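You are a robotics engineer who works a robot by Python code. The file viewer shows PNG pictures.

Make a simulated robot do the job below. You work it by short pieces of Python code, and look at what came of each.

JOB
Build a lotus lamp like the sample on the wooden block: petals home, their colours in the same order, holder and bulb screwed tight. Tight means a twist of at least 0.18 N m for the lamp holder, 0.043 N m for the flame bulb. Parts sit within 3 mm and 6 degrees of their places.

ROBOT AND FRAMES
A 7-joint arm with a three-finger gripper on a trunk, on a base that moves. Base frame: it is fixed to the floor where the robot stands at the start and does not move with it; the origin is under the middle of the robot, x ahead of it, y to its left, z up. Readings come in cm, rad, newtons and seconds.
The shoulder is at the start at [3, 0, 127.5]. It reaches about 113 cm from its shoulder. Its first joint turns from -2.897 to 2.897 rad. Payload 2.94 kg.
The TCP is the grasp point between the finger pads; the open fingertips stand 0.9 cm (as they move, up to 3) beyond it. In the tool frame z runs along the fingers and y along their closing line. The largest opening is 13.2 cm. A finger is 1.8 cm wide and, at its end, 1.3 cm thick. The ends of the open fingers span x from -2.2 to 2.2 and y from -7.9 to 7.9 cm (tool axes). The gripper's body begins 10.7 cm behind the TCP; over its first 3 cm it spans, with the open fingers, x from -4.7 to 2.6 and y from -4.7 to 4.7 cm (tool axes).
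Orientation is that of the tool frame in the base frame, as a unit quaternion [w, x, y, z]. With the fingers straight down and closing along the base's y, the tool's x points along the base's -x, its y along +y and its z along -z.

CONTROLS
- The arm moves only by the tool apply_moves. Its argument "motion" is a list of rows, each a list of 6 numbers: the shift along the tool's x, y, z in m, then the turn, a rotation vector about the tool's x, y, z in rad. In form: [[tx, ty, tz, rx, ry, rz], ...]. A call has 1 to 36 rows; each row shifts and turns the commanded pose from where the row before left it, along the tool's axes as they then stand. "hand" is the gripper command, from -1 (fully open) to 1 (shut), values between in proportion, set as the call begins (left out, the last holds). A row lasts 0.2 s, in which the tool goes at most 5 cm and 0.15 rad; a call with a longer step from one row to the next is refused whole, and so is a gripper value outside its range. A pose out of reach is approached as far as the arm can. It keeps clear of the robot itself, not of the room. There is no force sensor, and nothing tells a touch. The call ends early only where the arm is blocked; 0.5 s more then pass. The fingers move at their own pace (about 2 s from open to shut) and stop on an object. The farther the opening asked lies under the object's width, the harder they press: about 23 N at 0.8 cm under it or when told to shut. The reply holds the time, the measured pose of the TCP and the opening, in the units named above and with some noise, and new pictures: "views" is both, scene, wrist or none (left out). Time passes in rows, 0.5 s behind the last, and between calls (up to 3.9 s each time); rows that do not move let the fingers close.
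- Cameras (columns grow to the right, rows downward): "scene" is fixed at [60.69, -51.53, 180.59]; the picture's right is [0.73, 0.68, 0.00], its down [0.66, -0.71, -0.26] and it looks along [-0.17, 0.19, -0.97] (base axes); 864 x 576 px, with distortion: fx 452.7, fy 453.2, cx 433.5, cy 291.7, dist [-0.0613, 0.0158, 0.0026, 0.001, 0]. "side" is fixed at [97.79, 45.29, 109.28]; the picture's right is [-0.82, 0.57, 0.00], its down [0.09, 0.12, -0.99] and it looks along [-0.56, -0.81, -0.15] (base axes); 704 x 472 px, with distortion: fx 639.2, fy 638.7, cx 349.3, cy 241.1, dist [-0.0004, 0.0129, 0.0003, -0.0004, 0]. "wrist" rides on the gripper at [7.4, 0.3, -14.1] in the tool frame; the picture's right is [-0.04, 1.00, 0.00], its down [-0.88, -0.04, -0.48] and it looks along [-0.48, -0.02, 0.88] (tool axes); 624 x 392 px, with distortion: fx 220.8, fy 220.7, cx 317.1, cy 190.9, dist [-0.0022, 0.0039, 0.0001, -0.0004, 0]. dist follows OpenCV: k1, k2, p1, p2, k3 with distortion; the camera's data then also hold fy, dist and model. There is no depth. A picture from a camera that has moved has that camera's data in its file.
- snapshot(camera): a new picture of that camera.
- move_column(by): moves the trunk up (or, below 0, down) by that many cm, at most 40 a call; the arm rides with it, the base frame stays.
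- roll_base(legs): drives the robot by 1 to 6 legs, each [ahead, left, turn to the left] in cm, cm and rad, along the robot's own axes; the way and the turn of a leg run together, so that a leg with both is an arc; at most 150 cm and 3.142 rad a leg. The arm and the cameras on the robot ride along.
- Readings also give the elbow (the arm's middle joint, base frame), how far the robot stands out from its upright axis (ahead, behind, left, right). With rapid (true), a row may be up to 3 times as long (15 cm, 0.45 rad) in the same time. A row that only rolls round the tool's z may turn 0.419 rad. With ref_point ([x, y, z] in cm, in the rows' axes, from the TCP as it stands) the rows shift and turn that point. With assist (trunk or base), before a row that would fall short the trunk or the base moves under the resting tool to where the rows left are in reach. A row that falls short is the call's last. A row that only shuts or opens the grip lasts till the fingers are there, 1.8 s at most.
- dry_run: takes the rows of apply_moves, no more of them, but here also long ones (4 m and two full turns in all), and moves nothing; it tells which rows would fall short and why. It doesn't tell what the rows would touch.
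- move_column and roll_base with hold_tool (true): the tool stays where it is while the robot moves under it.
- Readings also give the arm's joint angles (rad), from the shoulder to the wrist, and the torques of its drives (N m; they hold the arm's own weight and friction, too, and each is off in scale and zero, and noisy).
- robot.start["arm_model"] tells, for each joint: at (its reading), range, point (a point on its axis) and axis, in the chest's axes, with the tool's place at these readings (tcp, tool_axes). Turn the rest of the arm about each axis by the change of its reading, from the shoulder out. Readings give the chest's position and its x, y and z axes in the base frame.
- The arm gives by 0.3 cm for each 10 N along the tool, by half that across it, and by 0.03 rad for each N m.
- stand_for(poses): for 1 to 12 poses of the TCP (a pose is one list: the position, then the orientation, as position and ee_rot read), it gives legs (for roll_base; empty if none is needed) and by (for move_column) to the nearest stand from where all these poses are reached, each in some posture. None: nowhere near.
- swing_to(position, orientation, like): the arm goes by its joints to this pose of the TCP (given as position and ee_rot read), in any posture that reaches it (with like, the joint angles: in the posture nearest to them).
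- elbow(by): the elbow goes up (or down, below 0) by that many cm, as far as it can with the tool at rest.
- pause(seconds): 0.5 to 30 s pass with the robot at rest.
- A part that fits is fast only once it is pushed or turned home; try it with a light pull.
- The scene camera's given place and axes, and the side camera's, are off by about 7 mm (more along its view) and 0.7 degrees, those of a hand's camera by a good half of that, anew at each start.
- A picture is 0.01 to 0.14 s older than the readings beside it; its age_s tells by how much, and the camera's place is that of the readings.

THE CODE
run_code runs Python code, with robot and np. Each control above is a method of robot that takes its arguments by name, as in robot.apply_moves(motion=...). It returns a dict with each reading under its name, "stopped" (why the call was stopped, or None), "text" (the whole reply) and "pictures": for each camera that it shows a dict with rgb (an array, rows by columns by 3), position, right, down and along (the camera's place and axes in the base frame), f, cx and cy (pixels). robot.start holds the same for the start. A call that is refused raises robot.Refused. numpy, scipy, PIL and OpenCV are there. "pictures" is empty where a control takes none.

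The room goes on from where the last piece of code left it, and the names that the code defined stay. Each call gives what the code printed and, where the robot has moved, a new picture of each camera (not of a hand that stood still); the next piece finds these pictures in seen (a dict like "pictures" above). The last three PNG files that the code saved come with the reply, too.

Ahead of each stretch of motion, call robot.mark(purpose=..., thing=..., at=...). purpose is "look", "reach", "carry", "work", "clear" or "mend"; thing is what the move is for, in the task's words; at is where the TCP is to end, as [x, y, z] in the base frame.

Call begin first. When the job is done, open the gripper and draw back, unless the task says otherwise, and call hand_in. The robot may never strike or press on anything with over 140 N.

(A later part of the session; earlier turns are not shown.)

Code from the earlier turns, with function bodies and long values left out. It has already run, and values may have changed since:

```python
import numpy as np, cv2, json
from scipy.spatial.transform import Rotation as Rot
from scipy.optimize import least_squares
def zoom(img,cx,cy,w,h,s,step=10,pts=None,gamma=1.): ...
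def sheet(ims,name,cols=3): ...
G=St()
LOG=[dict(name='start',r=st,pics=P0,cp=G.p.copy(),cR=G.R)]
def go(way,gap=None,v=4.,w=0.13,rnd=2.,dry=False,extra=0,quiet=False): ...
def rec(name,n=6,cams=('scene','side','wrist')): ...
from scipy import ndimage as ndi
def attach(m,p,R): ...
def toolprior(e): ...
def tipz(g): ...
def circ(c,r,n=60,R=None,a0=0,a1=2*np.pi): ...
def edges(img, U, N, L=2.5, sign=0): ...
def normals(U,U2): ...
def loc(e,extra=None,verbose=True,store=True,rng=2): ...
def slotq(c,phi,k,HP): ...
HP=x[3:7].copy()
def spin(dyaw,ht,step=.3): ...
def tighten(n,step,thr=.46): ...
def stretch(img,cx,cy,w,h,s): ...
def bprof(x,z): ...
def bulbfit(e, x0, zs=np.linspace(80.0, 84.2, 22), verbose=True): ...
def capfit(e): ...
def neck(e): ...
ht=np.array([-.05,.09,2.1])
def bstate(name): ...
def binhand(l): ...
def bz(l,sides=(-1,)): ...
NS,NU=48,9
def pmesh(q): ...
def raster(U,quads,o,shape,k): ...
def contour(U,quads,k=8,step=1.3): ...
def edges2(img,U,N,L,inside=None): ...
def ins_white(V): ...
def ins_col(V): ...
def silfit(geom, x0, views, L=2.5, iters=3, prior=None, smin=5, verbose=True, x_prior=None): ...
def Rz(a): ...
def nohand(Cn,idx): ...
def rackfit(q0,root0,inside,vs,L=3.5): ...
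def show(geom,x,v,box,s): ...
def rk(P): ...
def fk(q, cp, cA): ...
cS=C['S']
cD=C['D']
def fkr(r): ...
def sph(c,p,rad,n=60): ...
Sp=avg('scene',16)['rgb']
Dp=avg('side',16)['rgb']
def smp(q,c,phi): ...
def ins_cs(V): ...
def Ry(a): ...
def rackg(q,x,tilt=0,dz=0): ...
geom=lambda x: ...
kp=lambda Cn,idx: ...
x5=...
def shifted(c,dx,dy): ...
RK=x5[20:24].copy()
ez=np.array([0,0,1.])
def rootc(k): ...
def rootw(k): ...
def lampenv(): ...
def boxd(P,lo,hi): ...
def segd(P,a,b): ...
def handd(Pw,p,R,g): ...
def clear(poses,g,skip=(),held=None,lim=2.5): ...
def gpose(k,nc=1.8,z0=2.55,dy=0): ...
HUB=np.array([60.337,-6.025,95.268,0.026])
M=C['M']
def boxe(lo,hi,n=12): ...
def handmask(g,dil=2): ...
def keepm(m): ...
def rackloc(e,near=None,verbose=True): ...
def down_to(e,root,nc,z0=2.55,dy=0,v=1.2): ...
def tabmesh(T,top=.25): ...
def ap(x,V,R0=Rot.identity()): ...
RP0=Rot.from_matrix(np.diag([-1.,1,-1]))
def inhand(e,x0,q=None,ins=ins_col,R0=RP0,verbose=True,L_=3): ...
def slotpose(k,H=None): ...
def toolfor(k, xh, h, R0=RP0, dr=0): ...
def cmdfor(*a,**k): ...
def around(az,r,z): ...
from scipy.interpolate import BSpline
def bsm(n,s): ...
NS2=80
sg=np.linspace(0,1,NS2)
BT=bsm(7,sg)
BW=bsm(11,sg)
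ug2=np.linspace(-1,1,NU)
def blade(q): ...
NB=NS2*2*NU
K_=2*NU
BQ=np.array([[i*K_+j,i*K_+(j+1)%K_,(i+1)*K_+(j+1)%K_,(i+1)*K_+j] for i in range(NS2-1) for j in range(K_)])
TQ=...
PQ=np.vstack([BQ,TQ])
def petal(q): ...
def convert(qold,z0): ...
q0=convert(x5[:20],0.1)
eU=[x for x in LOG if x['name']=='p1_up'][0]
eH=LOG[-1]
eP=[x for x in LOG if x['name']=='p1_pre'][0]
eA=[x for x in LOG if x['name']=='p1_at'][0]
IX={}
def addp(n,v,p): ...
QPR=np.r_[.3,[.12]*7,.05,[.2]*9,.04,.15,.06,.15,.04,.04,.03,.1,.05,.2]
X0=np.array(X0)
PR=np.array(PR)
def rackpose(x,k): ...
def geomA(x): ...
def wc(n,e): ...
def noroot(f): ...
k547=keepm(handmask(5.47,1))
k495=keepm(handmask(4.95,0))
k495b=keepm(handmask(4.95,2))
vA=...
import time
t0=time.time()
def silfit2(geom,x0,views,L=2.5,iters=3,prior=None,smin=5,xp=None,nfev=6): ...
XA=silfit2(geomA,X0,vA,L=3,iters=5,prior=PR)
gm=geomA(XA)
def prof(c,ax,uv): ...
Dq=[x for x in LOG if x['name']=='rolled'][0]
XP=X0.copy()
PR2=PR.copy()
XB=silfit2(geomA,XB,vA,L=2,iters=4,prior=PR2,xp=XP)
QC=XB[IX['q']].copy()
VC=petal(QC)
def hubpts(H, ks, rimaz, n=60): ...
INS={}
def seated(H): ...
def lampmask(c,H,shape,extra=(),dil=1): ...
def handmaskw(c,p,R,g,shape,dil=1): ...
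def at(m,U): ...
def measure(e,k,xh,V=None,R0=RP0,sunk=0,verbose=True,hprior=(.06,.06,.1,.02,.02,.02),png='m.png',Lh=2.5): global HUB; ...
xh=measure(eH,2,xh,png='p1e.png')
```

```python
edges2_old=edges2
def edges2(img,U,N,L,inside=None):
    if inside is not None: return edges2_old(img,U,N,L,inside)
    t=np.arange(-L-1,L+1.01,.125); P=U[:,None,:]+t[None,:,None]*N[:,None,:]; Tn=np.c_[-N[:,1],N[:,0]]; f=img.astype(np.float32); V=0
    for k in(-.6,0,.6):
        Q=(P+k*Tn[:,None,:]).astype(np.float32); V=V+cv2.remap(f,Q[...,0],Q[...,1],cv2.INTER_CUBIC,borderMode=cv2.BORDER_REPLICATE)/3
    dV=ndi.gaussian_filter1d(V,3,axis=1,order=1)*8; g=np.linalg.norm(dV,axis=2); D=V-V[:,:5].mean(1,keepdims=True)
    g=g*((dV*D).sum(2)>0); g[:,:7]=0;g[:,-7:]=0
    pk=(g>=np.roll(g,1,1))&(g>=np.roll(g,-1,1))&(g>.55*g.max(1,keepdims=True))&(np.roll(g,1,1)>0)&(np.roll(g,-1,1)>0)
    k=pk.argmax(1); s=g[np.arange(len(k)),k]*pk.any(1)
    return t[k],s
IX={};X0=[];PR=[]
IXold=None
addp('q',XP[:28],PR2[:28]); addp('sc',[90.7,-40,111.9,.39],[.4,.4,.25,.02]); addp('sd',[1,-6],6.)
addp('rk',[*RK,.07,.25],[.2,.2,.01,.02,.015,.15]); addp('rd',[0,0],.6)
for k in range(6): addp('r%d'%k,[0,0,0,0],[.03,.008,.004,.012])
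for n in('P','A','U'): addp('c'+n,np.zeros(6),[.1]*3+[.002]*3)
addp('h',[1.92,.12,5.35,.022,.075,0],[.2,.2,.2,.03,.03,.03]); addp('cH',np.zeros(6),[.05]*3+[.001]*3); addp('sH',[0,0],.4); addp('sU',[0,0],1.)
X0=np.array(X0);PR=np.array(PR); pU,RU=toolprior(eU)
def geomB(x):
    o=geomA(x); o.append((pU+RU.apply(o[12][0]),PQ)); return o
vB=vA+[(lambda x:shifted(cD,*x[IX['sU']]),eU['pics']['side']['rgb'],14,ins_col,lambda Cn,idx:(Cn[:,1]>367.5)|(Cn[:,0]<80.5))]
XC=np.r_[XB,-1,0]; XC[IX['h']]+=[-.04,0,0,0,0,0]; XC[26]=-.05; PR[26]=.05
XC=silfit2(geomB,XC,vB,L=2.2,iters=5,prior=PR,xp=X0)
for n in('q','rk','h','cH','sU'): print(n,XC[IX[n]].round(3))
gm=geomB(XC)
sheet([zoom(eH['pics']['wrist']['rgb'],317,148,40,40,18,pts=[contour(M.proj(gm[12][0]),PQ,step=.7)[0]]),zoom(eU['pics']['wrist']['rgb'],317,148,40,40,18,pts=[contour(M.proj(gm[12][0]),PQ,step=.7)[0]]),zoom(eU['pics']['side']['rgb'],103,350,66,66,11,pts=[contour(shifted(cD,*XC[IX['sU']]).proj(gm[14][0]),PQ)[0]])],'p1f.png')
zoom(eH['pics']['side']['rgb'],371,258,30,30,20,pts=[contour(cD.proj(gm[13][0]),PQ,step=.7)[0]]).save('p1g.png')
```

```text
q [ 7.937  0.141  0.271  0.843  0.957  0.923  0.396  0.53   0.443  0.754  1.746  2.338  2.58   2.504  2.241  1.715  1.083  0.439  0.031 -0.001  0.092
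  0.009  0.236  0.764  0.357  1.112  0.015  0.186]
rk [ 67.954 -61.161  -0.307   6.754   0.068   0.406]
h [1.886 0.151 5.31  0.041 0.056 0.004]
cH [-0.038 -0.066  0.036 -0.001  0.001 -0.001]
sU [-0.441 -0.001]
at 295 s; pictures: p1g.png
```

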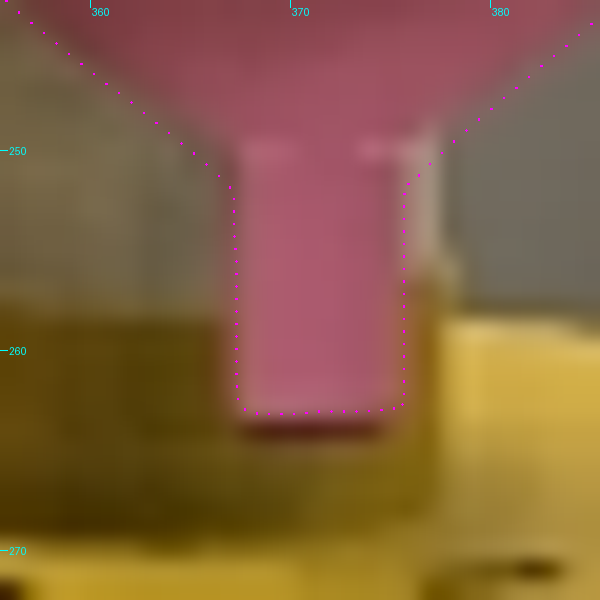

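```python
BC=bsm(7,sg)
def blade(q):
    th=BT@q[1:8]; ds=q[0]/(NS2-1); cs=lambda v:np.r_[0,np.cumsum((v[1:]+v[:-1])/2)]*ds
    n=cs(np.sin(th))+q[26]; z=cs(np.cos(th)); w=BW@q[8:19]; Nx=-np.cos(th); Nz=np.sin(th)
    cup=(q[19]*w+q[20]*w*w+BC@q[28:35])[:,None]*(ug2**2*(1-q[27])+q[27]*ug2**4)
    Mid=np.stack([n[:,None]+(Nx+q[21]*Nz)[:,None]*cup,w[:,None]*ug2,z[:,None]+(Nz-q[21]*Nx)[:,None]*cup],-1)
    Nn=np.stack([Nx,0*Nx,Nz],-1)[:,None,:]+q[35]*np.stack([0*cup,-2*cup/(np.abs(w[:,None]*ug2)+1e-3)*np.sign(ug2),0*cup],-1); Nn=Nn/np.linalg.norm(Nn,axis=2,keepdims=True)
    return np.concatenate([Mid+Nn*q[22]/2,(Mid-Nn*q[22]/2)[:,::-1]],1)
old={n:XC[IX[n]].copy() for n in IX}; oldp={n:PR[IX[n]].copy() for n in IX}; old0={n:X0[IX[n]].copy() for n in IX}
IX={};X0=[];PR=[]
for n in old:
    if n=='q':
        v=np.r_[old0[n],np.zeros(7),.5]; v[25]=1.31; p=np.r_[oldp[n],.03,[.15]*5,.01,.5]; p[25]=.03; addp(n,v,p)
    else: addp(n,old0[n],oldp[n])
X0=np.array(X0);PR=np.array(PR); XD=X0.copy()
for n in old:
    if n!='q': XD[IX[n]]=old[n]
XD[:28]=XA[:28]; XD[24:27]=[.36,1.31,0]; XD[IX['h']]=[1.9,.15,5.12,.043,.055,0]; XD[IX['cH']]=0
for rep in range(2): XD=silfit2(geomB,XD,vB,L=2.2,iters=4,prior=PR,xp=X0)
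for n in('q','sc','sd','rk','h','cH','sU','sH'): print(n,XD[IX[n]].round(3))
print([(len(r),float(np.median(abs(r)).round(2))) for r in silfit2.res])
gm=geomB(XD)
sheet([zoom(eH['pics']['wrist']['rgb'],317,165,66,66,10,pts=[contour(M.proj(gm[12][0]),PQ,step=1)[0]]),zoom(eH['pics']['side']['rgb'],372,237,66,66,10,pts=[contour(cD.proj(gm[13][0]),PQ,step=1)[0]]),zoom(eU['pics']['side']['rgb'],103,350,66,66,10,pts=[contour(shifted(cD,*XD[IX['sU']]).proj(gm[14][0]),PQ)[0]])],'p1f.png')
```

```text
q [ 7.876  0.359 -0.056  1.012  0.958  0.709  0.632  0.529  0.451  0.858  1.74   2.369  2.591  2.466  2.266  1.723  1.05   0.428  0.     0.089  0.06
  0.026  0.256  0.758  0.357  1.183  0.071  0.044  0.065 -0.01  -0.206  0.161 -0.258 -0.138  0.006  0.027]
sc [ 90.622 -40.067 112.005   0.39 ]
sd [ 0.623 -5.496]
rk [ 67.965 -61.178  -0.307   6.756   0.068   0.426]
h [1.878 0.141 5.263 0.043 0.063 0.009]
cH [-0.047 -0.069  0.039 -0.001  0.002 -0.001]
sU [-0.502 -0.538]
sH [0.322 0.315]
[(56, 0.13), (70, 0.19), (75, 0.16), (77, 0.24), (76, 0.17), (58, 0.16), (71, 0.21), (59, 0.14), (58, 0.17), (59, 0.22), (58, 0.2), (57, 0.11), (58, 0.14), (80, 0.12), (136, 0.11), (133, 0.16), (109, 0.25), (74, 0.36), (127, 0.19), (160, 0.12), (134, 0.19), (79, 0.28), (109, 0.25), (109, 0.13), (143, 0.11), (114, 0.23), (85, 0.32), (130, 0.24), (128, 0.29), (91, 0.22), (71, 0.23), (28, 0.28)]
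at 295 s; pictures: p1f.png
```

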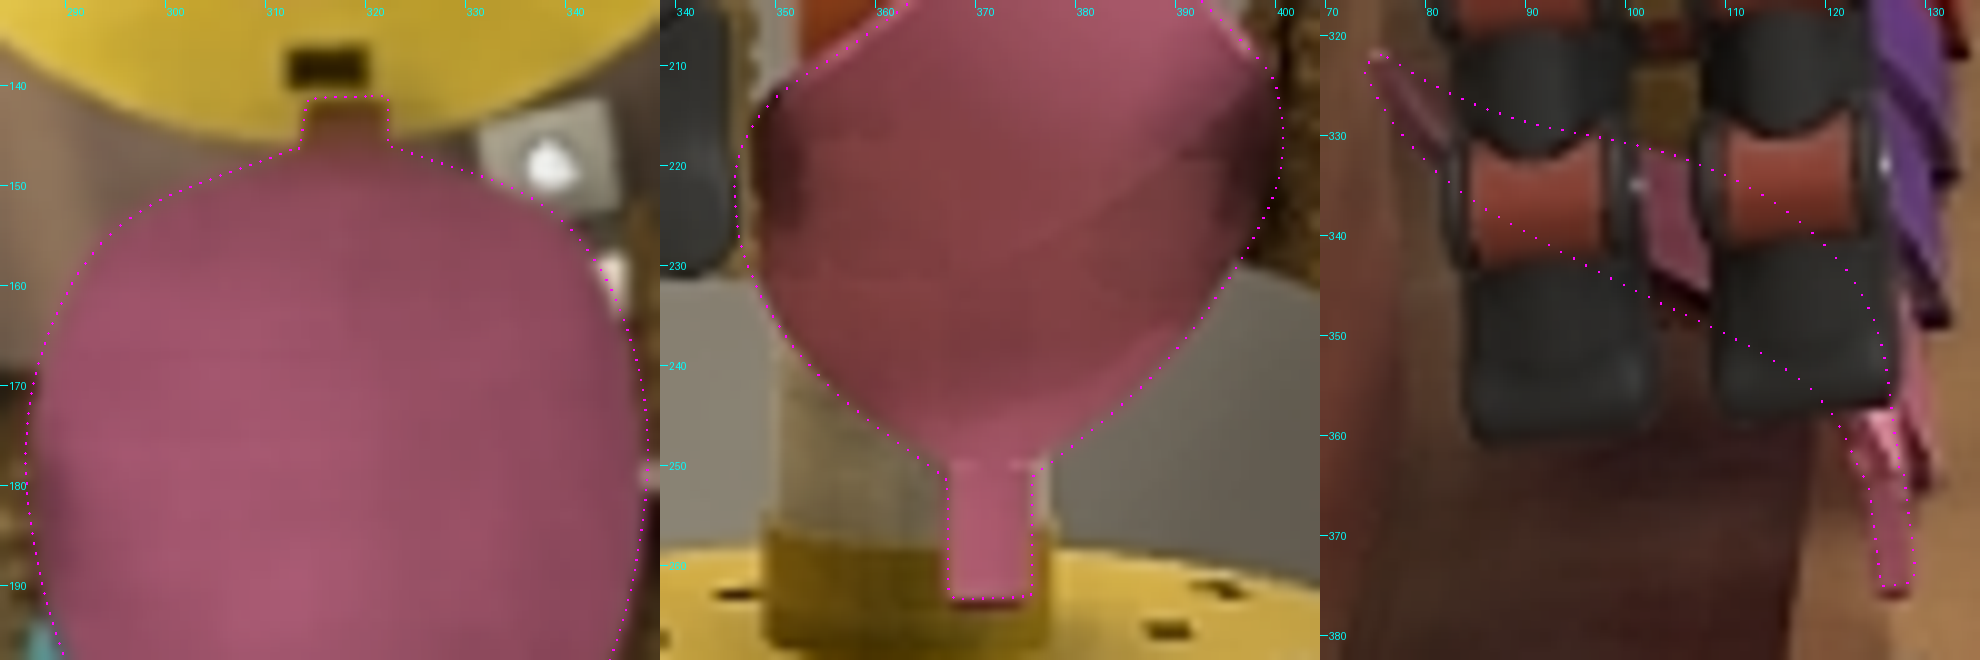

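```python
QC=XD[IX['q']].copy(); VC=petal(QC); xh=XD[IX['h']].copy()
def tabfit(e,V=None,R0=RP0,png='t.png',use=(0,1),Lq=1.6):
    V=VC if V is None else V; x=e['x']; k=e['k']; p,R=e['T']; ps,Rs=slotpose(k,e['hub']); cs=[attach(M,p,R),shifted(cD,*x[16:18]),shifted(cS,*x[18:20])]; imgs=[e['pics'][n]['rgb'] for n in('wrist','side','scene')]
    Vw=p+R.apply(ap(e['xh'],V,R0)); d3=np.zeros(3); st=seated(e['hub']); ok=[]
    for it in range(3):
        A=[];b=[];ok=[]
        for ci in use:
            c=cs[ci]; W_=Vw+Rs.apply(d3); Up=c.proj(W_); Cn,Np,idx=contour(Up,PQ,step=.5); dp,sp=edges2(imgs[ci],Cn,Np,Lq,None)
            kk=(idx>=NB)&(sp>6)&(V[idx,2]<-.2)&(W_[idx,2]>ps[2]+.08)&(np.abs(Np).max(1)>.85)
            if ci>0:
                dist=np.linalg.norm(ps-c.C); front=[t for t in st if np.linalg.norm(t[0].mean(0)-c.C)<dist+1]
                if front: kk&=at(cv2.dilate(np.max([raster(c.proj(t[0]),PQ,np.zeros(2),imgs[ci].shape[:2],1) for t in front],0),np.ones((3,3),np.uint8)),Cn)==0
                if (ps-e['hub'][:3])[:2]@(c.C-e['hub'][:3])[:2]<0: kk&=at(lampmask(c,e['hub'],imgs[ci].shape),Cn)==0
                kk&=at(handmaskw(c,p,R,e['r']['finger_gap'],imgs[ci].shape,0),Cn)==0
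            ok.append((Cn+dp[:,None]*Np)[kk])
            if kk.any():
                J=np.stack([((c.proj(W_[idx[kk]]+Rs.apply(np.eye(3)[j])*.01)-Up[idx[kk]])*Np[kk]).sum(1)/.01 for j in range(3)],1); A.append(J/.3); b.append(dp[kk]/.3)
        if not A: break
        A=np.vstack(A);b=np.concatenate(b);dx=np.zeros(3)
        for j in range(5):
            w=1/(1+((b-A@dx)/2.5)**2); dx=np.linalg.solve(A.T@(A*w[:,None])+np.eye(3)/.05**2,A.T@(w*b)-d3/.05**2)
        d3+=dx
    e['tip2']=e['tip']+d3; print(' tab n',[len(o) for o in ok],'d',d3.round(3),'TIP2',e['tip2'].round(3))
    if png:
        sq=ps+Rs.apply(boxe([-HP[3]/2,-HP[2]/2,0],[HP[3]/2,HP[2]/2,0],9)); ims=[]
        for ci in range(3):
            c=cs[ci]; u=c.proj(ps+ez*(.8 if ci<2 else 2)); wd=(36,36,82)[ci]
            ims.append(zoom(imgs[ci],u[0],u[1],wd,wd,660/wd,pts=[contour(c.proj(Vw+Rs.apply(d3)),PQ,step=1.5 if ci<2 else 2.5)[0],(c.proj(sq[::3]),(0,255,0))]+([(ok[use.index(ci)],(0,255,255))] if ci in use and len(ok[use.index(ci)])>8 else [])))
        sheet(ims,png)
    return e['tip2']
xh=measure(eH,2,xh,png=None); tabfit(eH)
```

```text
n [209, 151, 45, 122, 174, 44] med [0.5, 1.1, 0.5, 0.9, 0.3, 0.4] 
 hub [60.322 -6.003 95.277  0.025] xh [1.88  0.144 5.192 0.045 0.066 0.003] true-cmd [-0.348  0.243  0.348] 
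 TIP(r,t,z) [0.045 0.238 1.165] root [0.042 0.211 2.438] ang deg [ 1.2 -0.1  0.2]
 tab n [35, 56] d [ 0.038 -0.005 -0.009] TIP2 [0.083 0.233 1.156]
at 295 s; pictures: t.png
```

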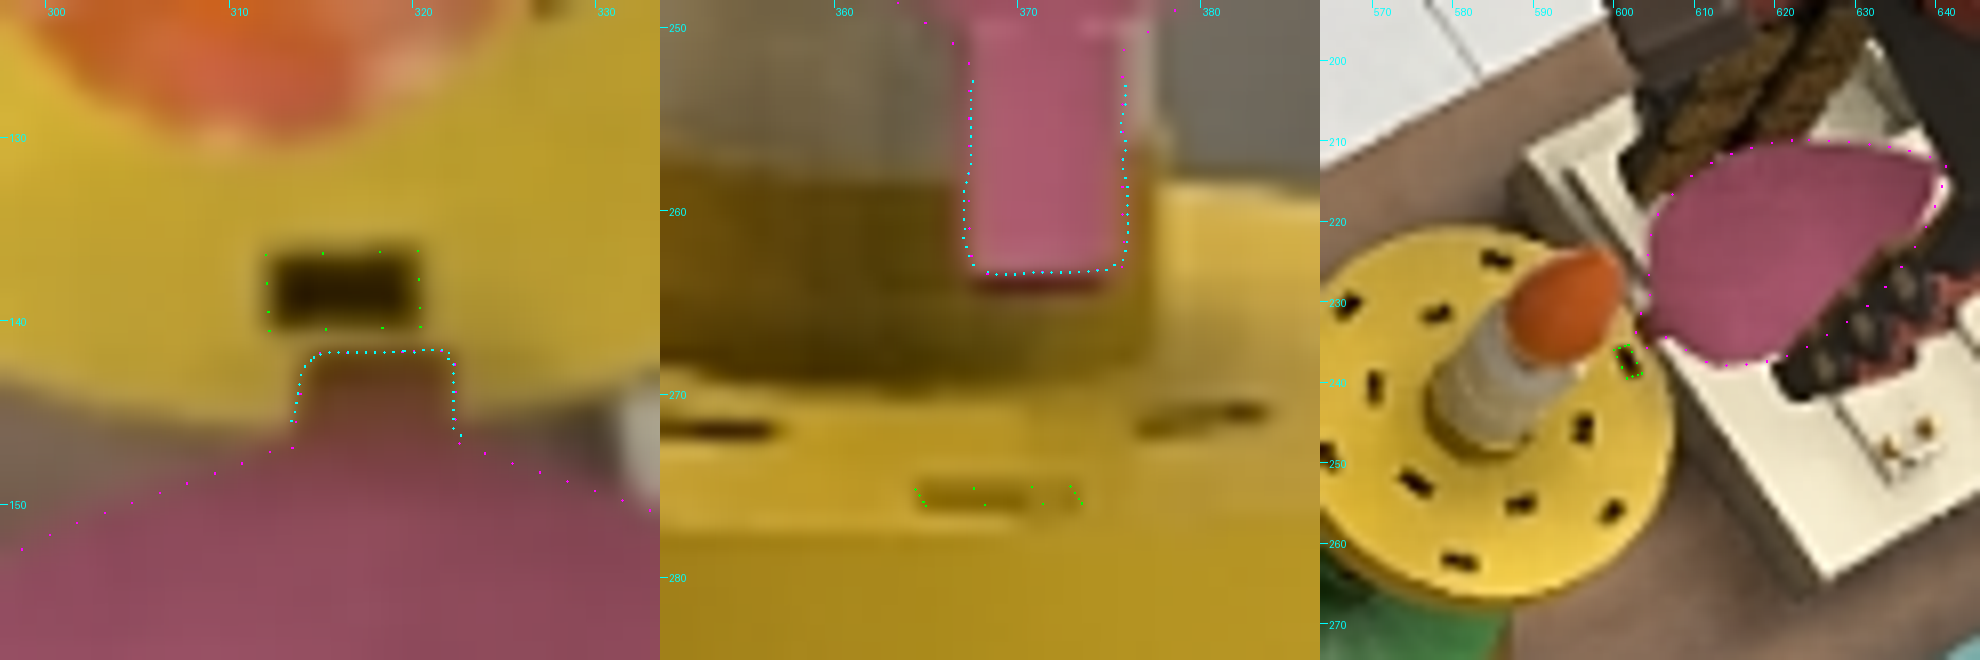

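```python
def align(e,h,rot=True,v=.5,bias=(0,0),quiet=False):
    ps,Rs=slotpose(e['k'],e['hub']); tip=ps+Rs.apply(e['tip2']); dR=Rot.from_rotvec(Rs.apply(-e['ang'])) if rot else Rot.identity()
    p,R=e['T']; tgt=ps+Rs.apply([bias[0],bias[1],h]); pn=tgt+dR.apply(p-tip); d=pn-p; Rn=dR*e['cR']; pc=e['cp']+d
    return go([(np.r_[pc[:2],G.p[2]+.5*(pc[2]-G.p[2])],Rn,v),(pc,Rn,v)],rnd=1.,quiet=quiet)
def look(name,k,V=None,R0=RP0,png='t.png',n=8,hp=(.03,.03,.05,.01,.01,.01)):
    global xh
    e=rec(name,n); xh=measure(e,k,xh,V,R0,png=None,hprior=hp); tabfit(e,V,R0,png); print(' torq',e['r']['joint torques']); return e
align(eH,.22)
e=look('p1_near',2)
```

```text
t 296.4 pos [62.87, -0.98, 102.29] err [-0.432  0.238  0.552] rot [-0.001 -0.001 -0.004] gap 4.95 
n [200, 151, 45, 114, 165, 30] med [0.5, 0.9, 0.4, 0.7, 0.3, 0.4] 
 hub [60.348 -5.998 95.282  0.022] xh [ 1.897  0.175  5.208  0.035  0.066 -0.014] true-cmd [-0.235  0.121  0.401] 
 TIP(r,t,z) [-0.074 -0.105  0.247] root [-0.085 -0.093  1.521] ang deg [-0.6 -0.5 -0.8]
 tab n [30, 56] d [-0.104  0.021 -0.031] TIP2 [-0.177 -0.084  0.216]
 torq [-0.85, -26.09, -19.94, -9.8, -0.24, 0.05, 0.33]
at 296 s; pictures: scene, wrist, side, t.png
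```

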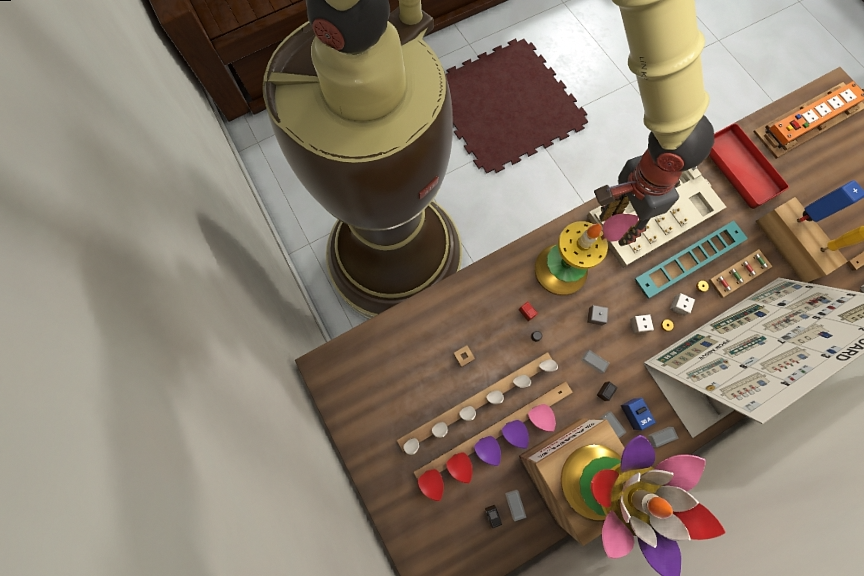

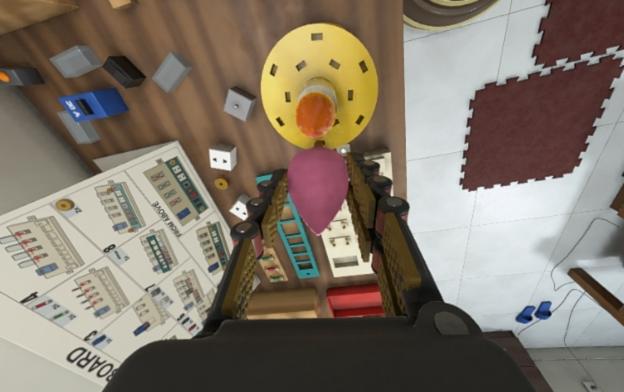

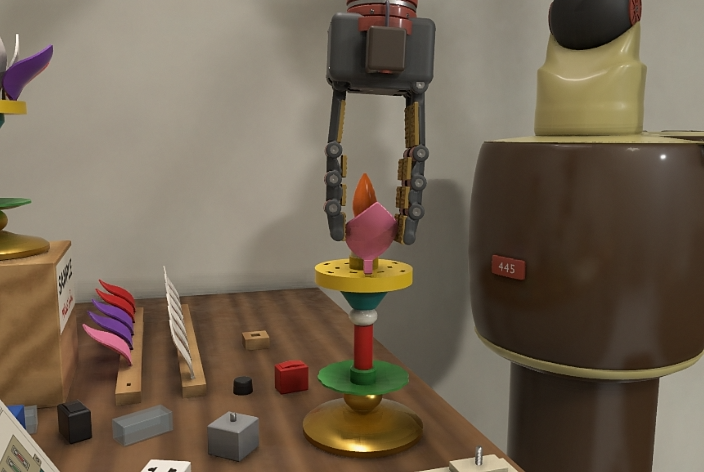

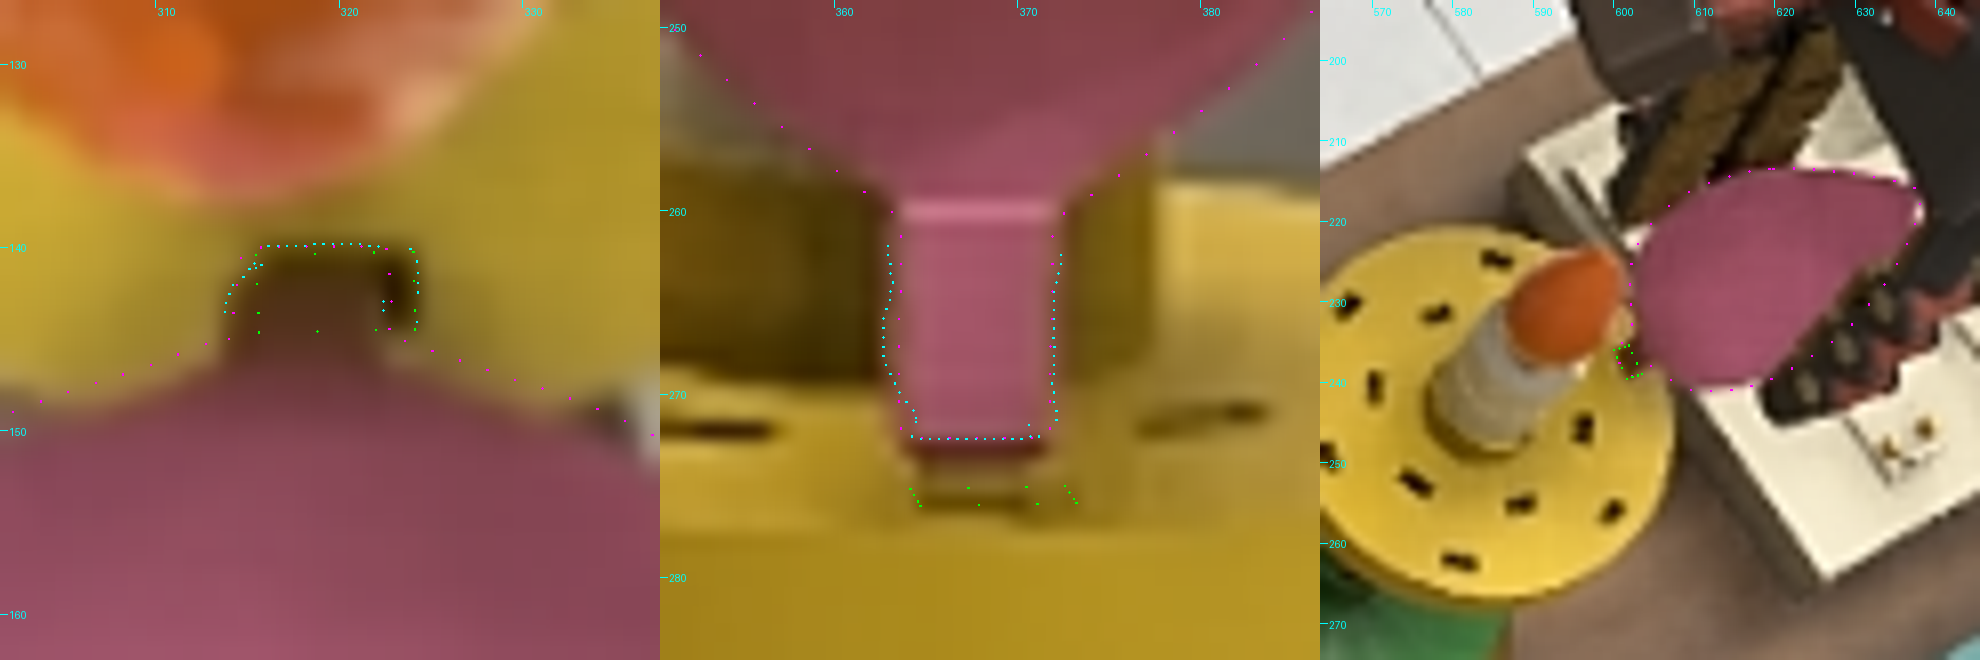

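```python
def freeze(e,R0=RP0):
    global xh
    p,R=e['T']; ps,Rs=slotpose(e['k'],e['hub']); xh=e['xh'].copy(); xh[:3]+=R.inv().apply(Rs.apply(e['tip2']-e['tip'])); return xh
def hubonly(e,k,V=None,R0=RP0,png='t.png',quiet=False):
    # hub against the hand camera only, petal as frozen in the hand
    global HUB
    V=VC if V is None else V; p0,Rt0=loc(e,verbose=False); Wi=e['pics']['wrist']['rgb']; c=attach(M,p0,Rt0); Vw=p0+Rt0.apply(ap(xh,V,R0))
    rim=np.linspace(0,2*np.pi,120,endpoint=False); ks=[j for j in range(12) if j not in INS]; ns=10*len(ks); x=np.r_[HUB,0,0]; xp=x.copy(); pr=np.array([.2,.2,.1,.02,.002,.002])
    def pts(x):
        P,Tn,Cc=hubpts(x[:4],ks,rim); Rr=Rot.from_rotvec([x[4],x[5],0]); return x[:3]+Rr.apply(P-x[:3]),Tn,Cc
    for it in range(3):
        P,Tn,Cc=pts(x); m=lampmask(c,x[:4],Wi.shape,seated(x[:4])+[(Vw,PQ)],2)|handmask(e['r']['finger_gap'],0)
        U=c.proj(P); N=normals(U,c.proj(P+1e-3*Tn)); N*=np.sign(((U-c.proj(Cc))*N).sum(1))[:,None]; Lq=2.5 if it==0 else 1.5
        d1,s1=edges(Wi,U[:ns],N[:ns],Lq,1); d2,s2=edges(Wi,U[ns:],N[ns:],Lq,0); kk=(np.r_[s1,s2]>5)&(at(m,U)==0)&(U[:,1]>3); E=U+np.r_[d1,d2][:,None]*N
        s=least_squares(lambda y:np.r_[((c.proj(pts(y)[0])-E)*N).sum(1)[kk]/.2,(y-xp)/pr],x,loss='cauchy',f_scale=1.5,x_scale=pr); x=s.x
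    H=x[:4]; ps,Rs=slotpose(k,H); Rp=Rt0*R0*Rot.from_rotvec(xh[3:]); root=p0+Rt0.apply(xh[:3]); tl=-V[NB:,2].min()+.09
    e.update(T=(p0,Rt0),hub=H.copy(),xh=xh.copy(),k=k,tip2=Rs.inv().apply(root+Rp.apply([0,0,-tl])-ps),root=Rs.inv().apply(root-ps),ang=(Rs.inv()*Rp).as_rotvec()); HUB=np.r_[H[:2],HUB[2],H[3]]
    e['lag']=p0[2]-(H[2]-HUB[2])-e['cp'][2]
    if not quiet: print(e['name'],'n',kk.sum(),'hub',H.round(3),'TIP',e['tip2'].round(3),'ang',np.degrees(e['ang']).round(1),'lag %.2f'%e['lag'],'tq',e['r']['joint torques'][:3],e['r']['joint torques'][4:6])
    if png:
        sq=ps+Rs.apply(boxe([-HP[3]/2,-HP[2]/2,0],[HP[3]/2,HP[2]/2,0],3)); ims=[]
        for c_,n,wd,hz in[(c,'wrist',110,3),(cD,'side',110,2),(cS,'scene',94,2)]:
            u=c_.proj(ps+Rs.apply([1,0,hz])); ims.append(zoom(e['pics'][n]['rgb'],u[0],u[1],wd,wd,660/wd,pts=[contour(c_.proj(Vw),PQ,step=2.5)[0],(c_.proj(sq),(0,255,0))]))
        sheet(ims,png)
    return e
freeze(eH); hubonly(eH,2,png=None); e=hubonly(LOG[-1],2,png=None)
align(e,.16,rot=False)
e=hubonly(rec('p1_near2',8),2)
```

```text
p1_hover n 212 hub [60.253 -6.    95.354  0.024] TIP [0.08  0.231 1.168] ang [ 1.2 -0.2  0.2] lag 0.37 tq [-0.2, -25.72, -20.71] [-0.18, 0.04]
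p1_near n 200 hub [60.257 -5.989 95.371  0.023] TIP [-0.022 -0.126  0.257] ang [-0.2 -0.4  0.3] lag 0.40 tq [-0.85, -26.09, -19.94] [-0.24, 0.05]
t 297.2 pos [62.93, -0.94, 102.21] err [-0.272  0.198  0.569] rot [-0.001 -0.001 -0.004] gap 4.95 
p1_near2 n 201 hub [60.281 -6.025 95.405  0.024] TIP [ 0.025 -0.03   0.12 ] ang [-0.1 -0.3  0.3] lag 0.36 tq [0.23, -25.44, -20.16] [-0.16, -0.06]
at 297 s; pictures: scene, wrist, side, t.png
```

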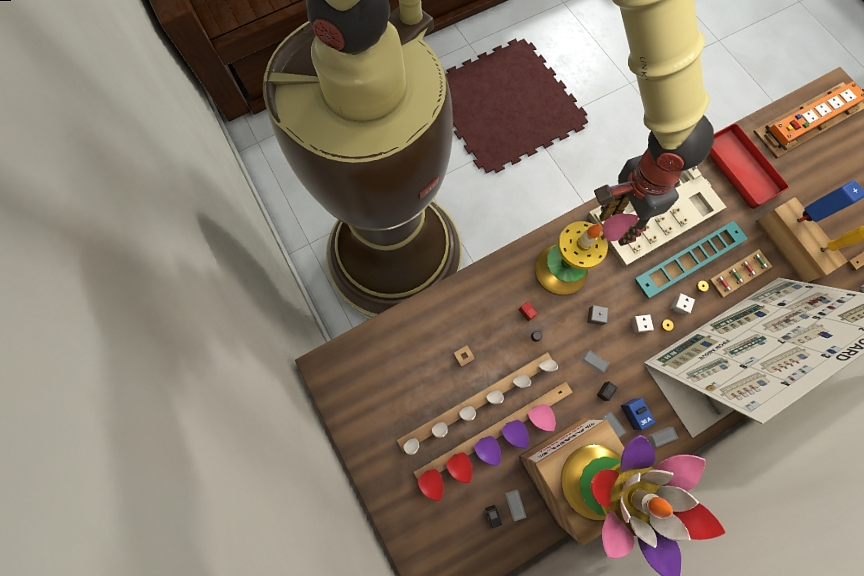

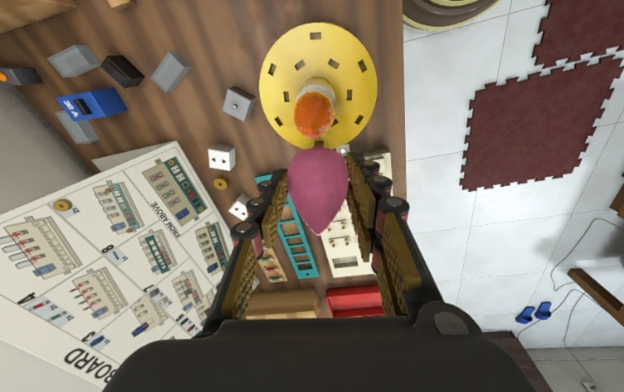

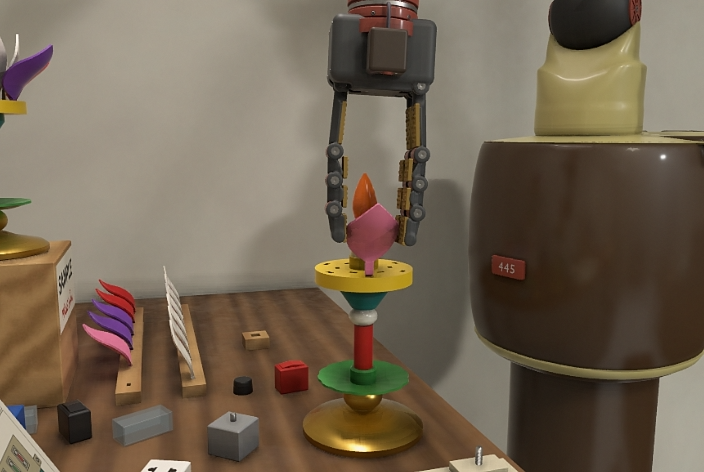

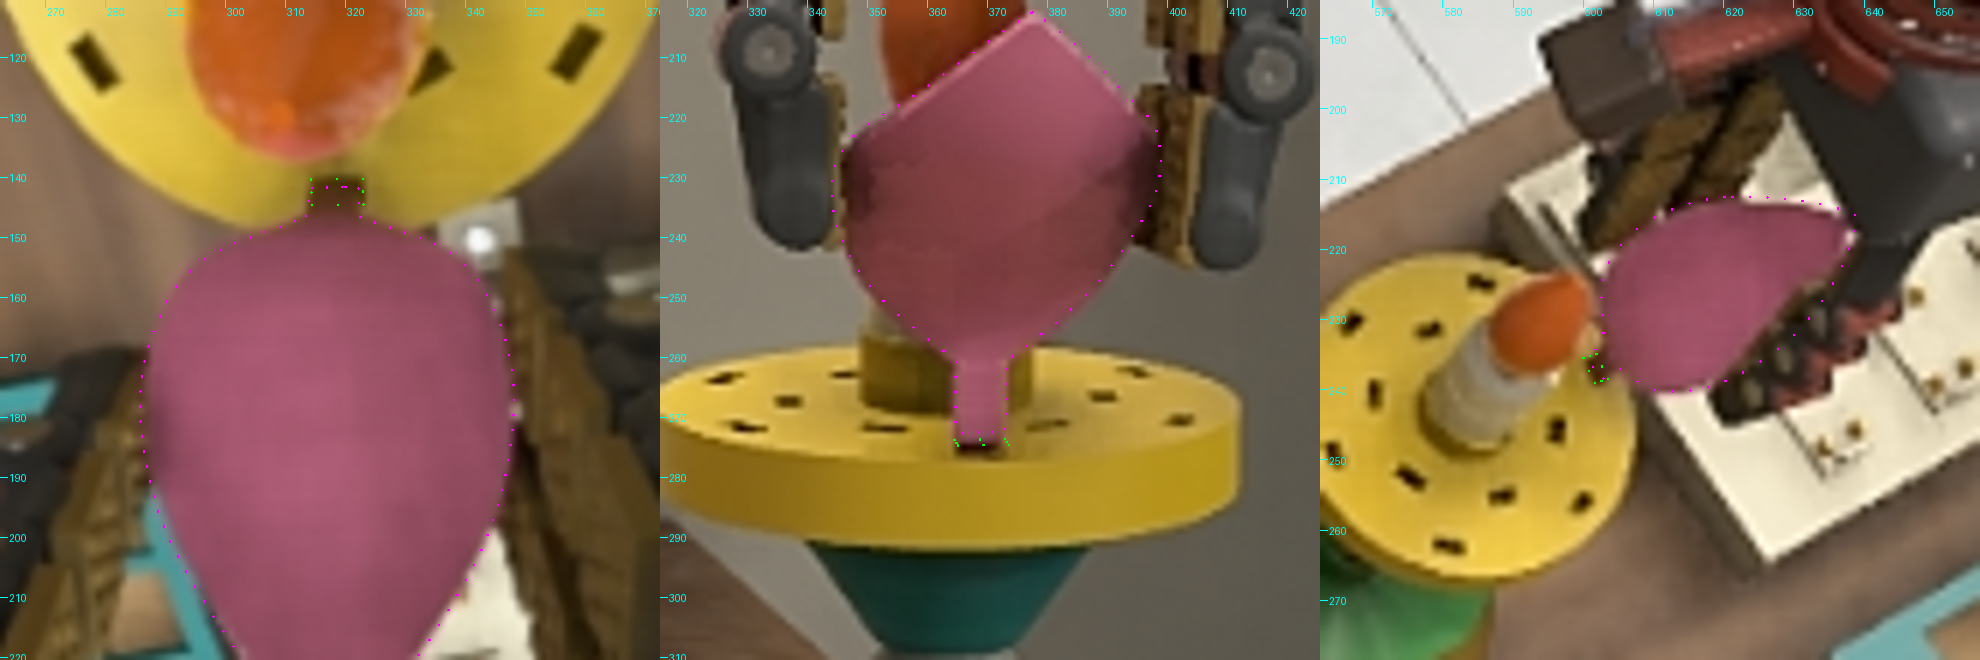

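```python
robot.mark(purpose='work',thing='pink petal',at=list((G.p-ez*1.0).round(1)))
go([(G.p-ez*.7,None,.35)],rnd=1.)
e=hubonly(rec('p1_in',6),2)
```

```text
t 298.3 pos [62.85, -0.92, 101.49] err [-0.352  0.218  0.549] rot [ 0.    -0.003 -0.004] gap 4.95 
p1_in n 198 hub [60.303 -6.012 95.37   0.025] TIP [-0.035 -0.009 -0.583] ang [-0.1 -0.4  0.2] lag 0.36 tq [0.26, -25.33, -19.62] [-0.27, 0.3]
at 298 s; pictures: scene, wrist, side, t.png
```

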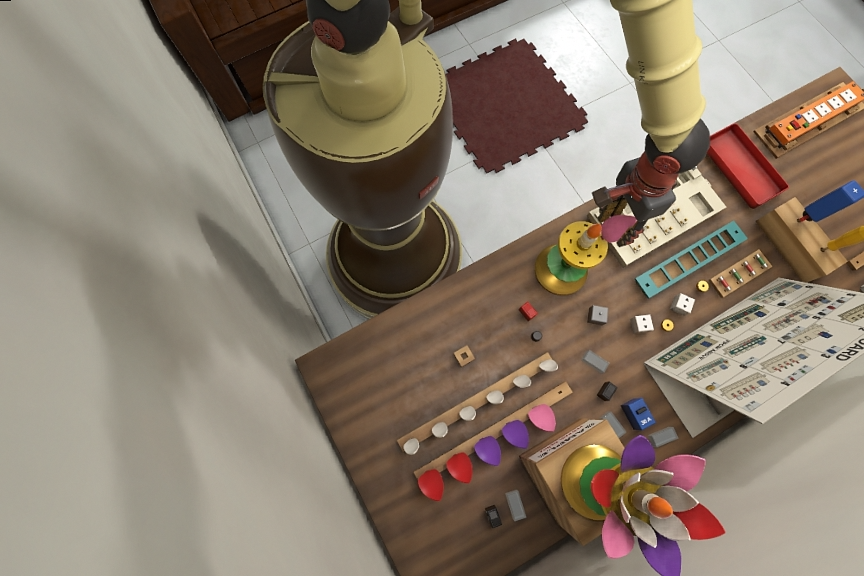

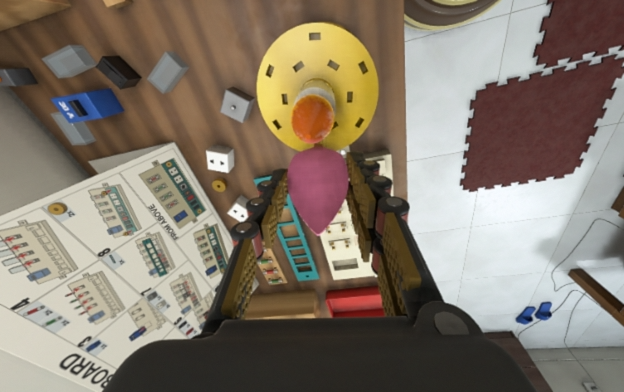

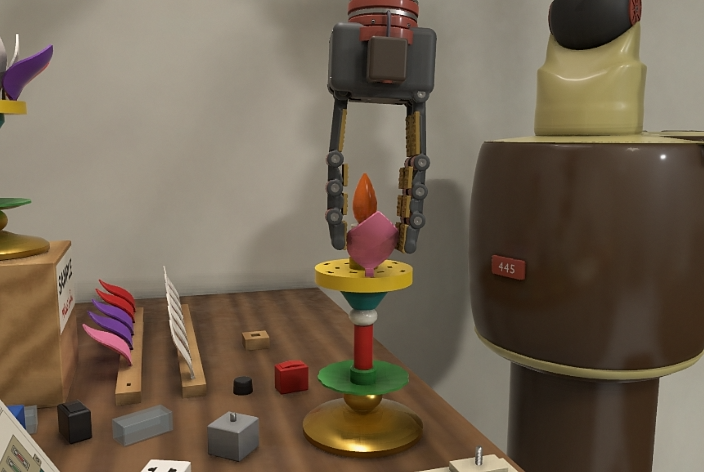

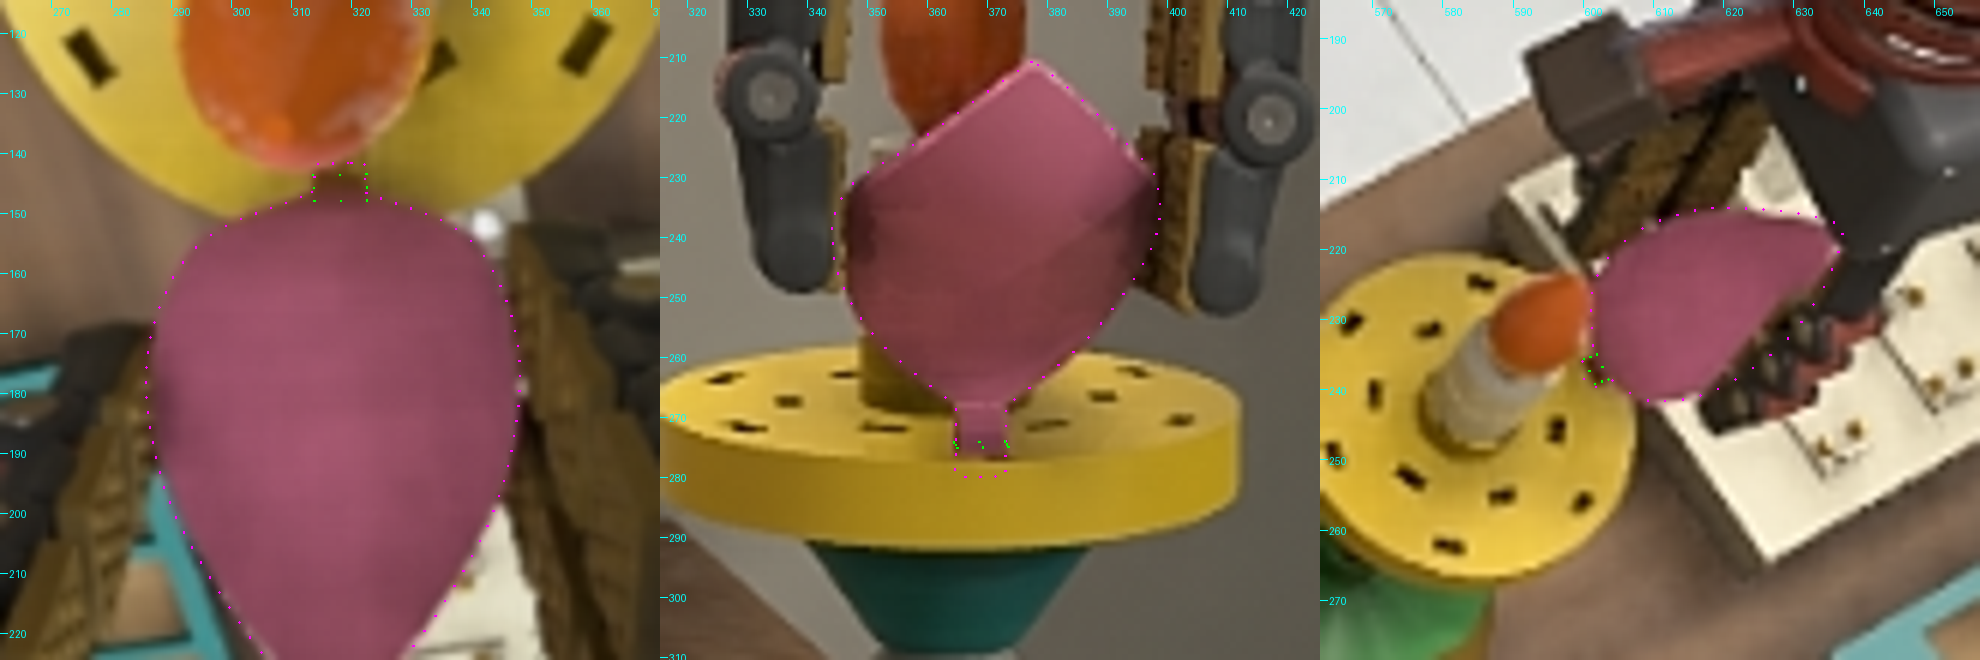

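```python
go([(G.p-ez*.8,None,.3)],rnd=1.)
e=hubonly(rec('p1_in2',6),2)
sheet([zoom(x['pics']['side']['rgb'],369,268,44,44,15) for x in LOG[-3:]],'u.png')
```

```text
t 299.4 pos [62.84, -0.83, 101.05] err [-0.362  0.308  0.909] rot [-0.004  0.002 -0.001] gap 4.95 
p1_in2 n 196 hub [60.297 -5.995 95.423  0.024] TIP [-0.042 -0.024 -1.056] ang [ 0.  -0.3  0.2] lag 0.68 tq [-0.85, -22.9, -19.02] [-0.32, 0.08]
at 299 s; pictures: scene, wrist, side, t.png, u.png
```

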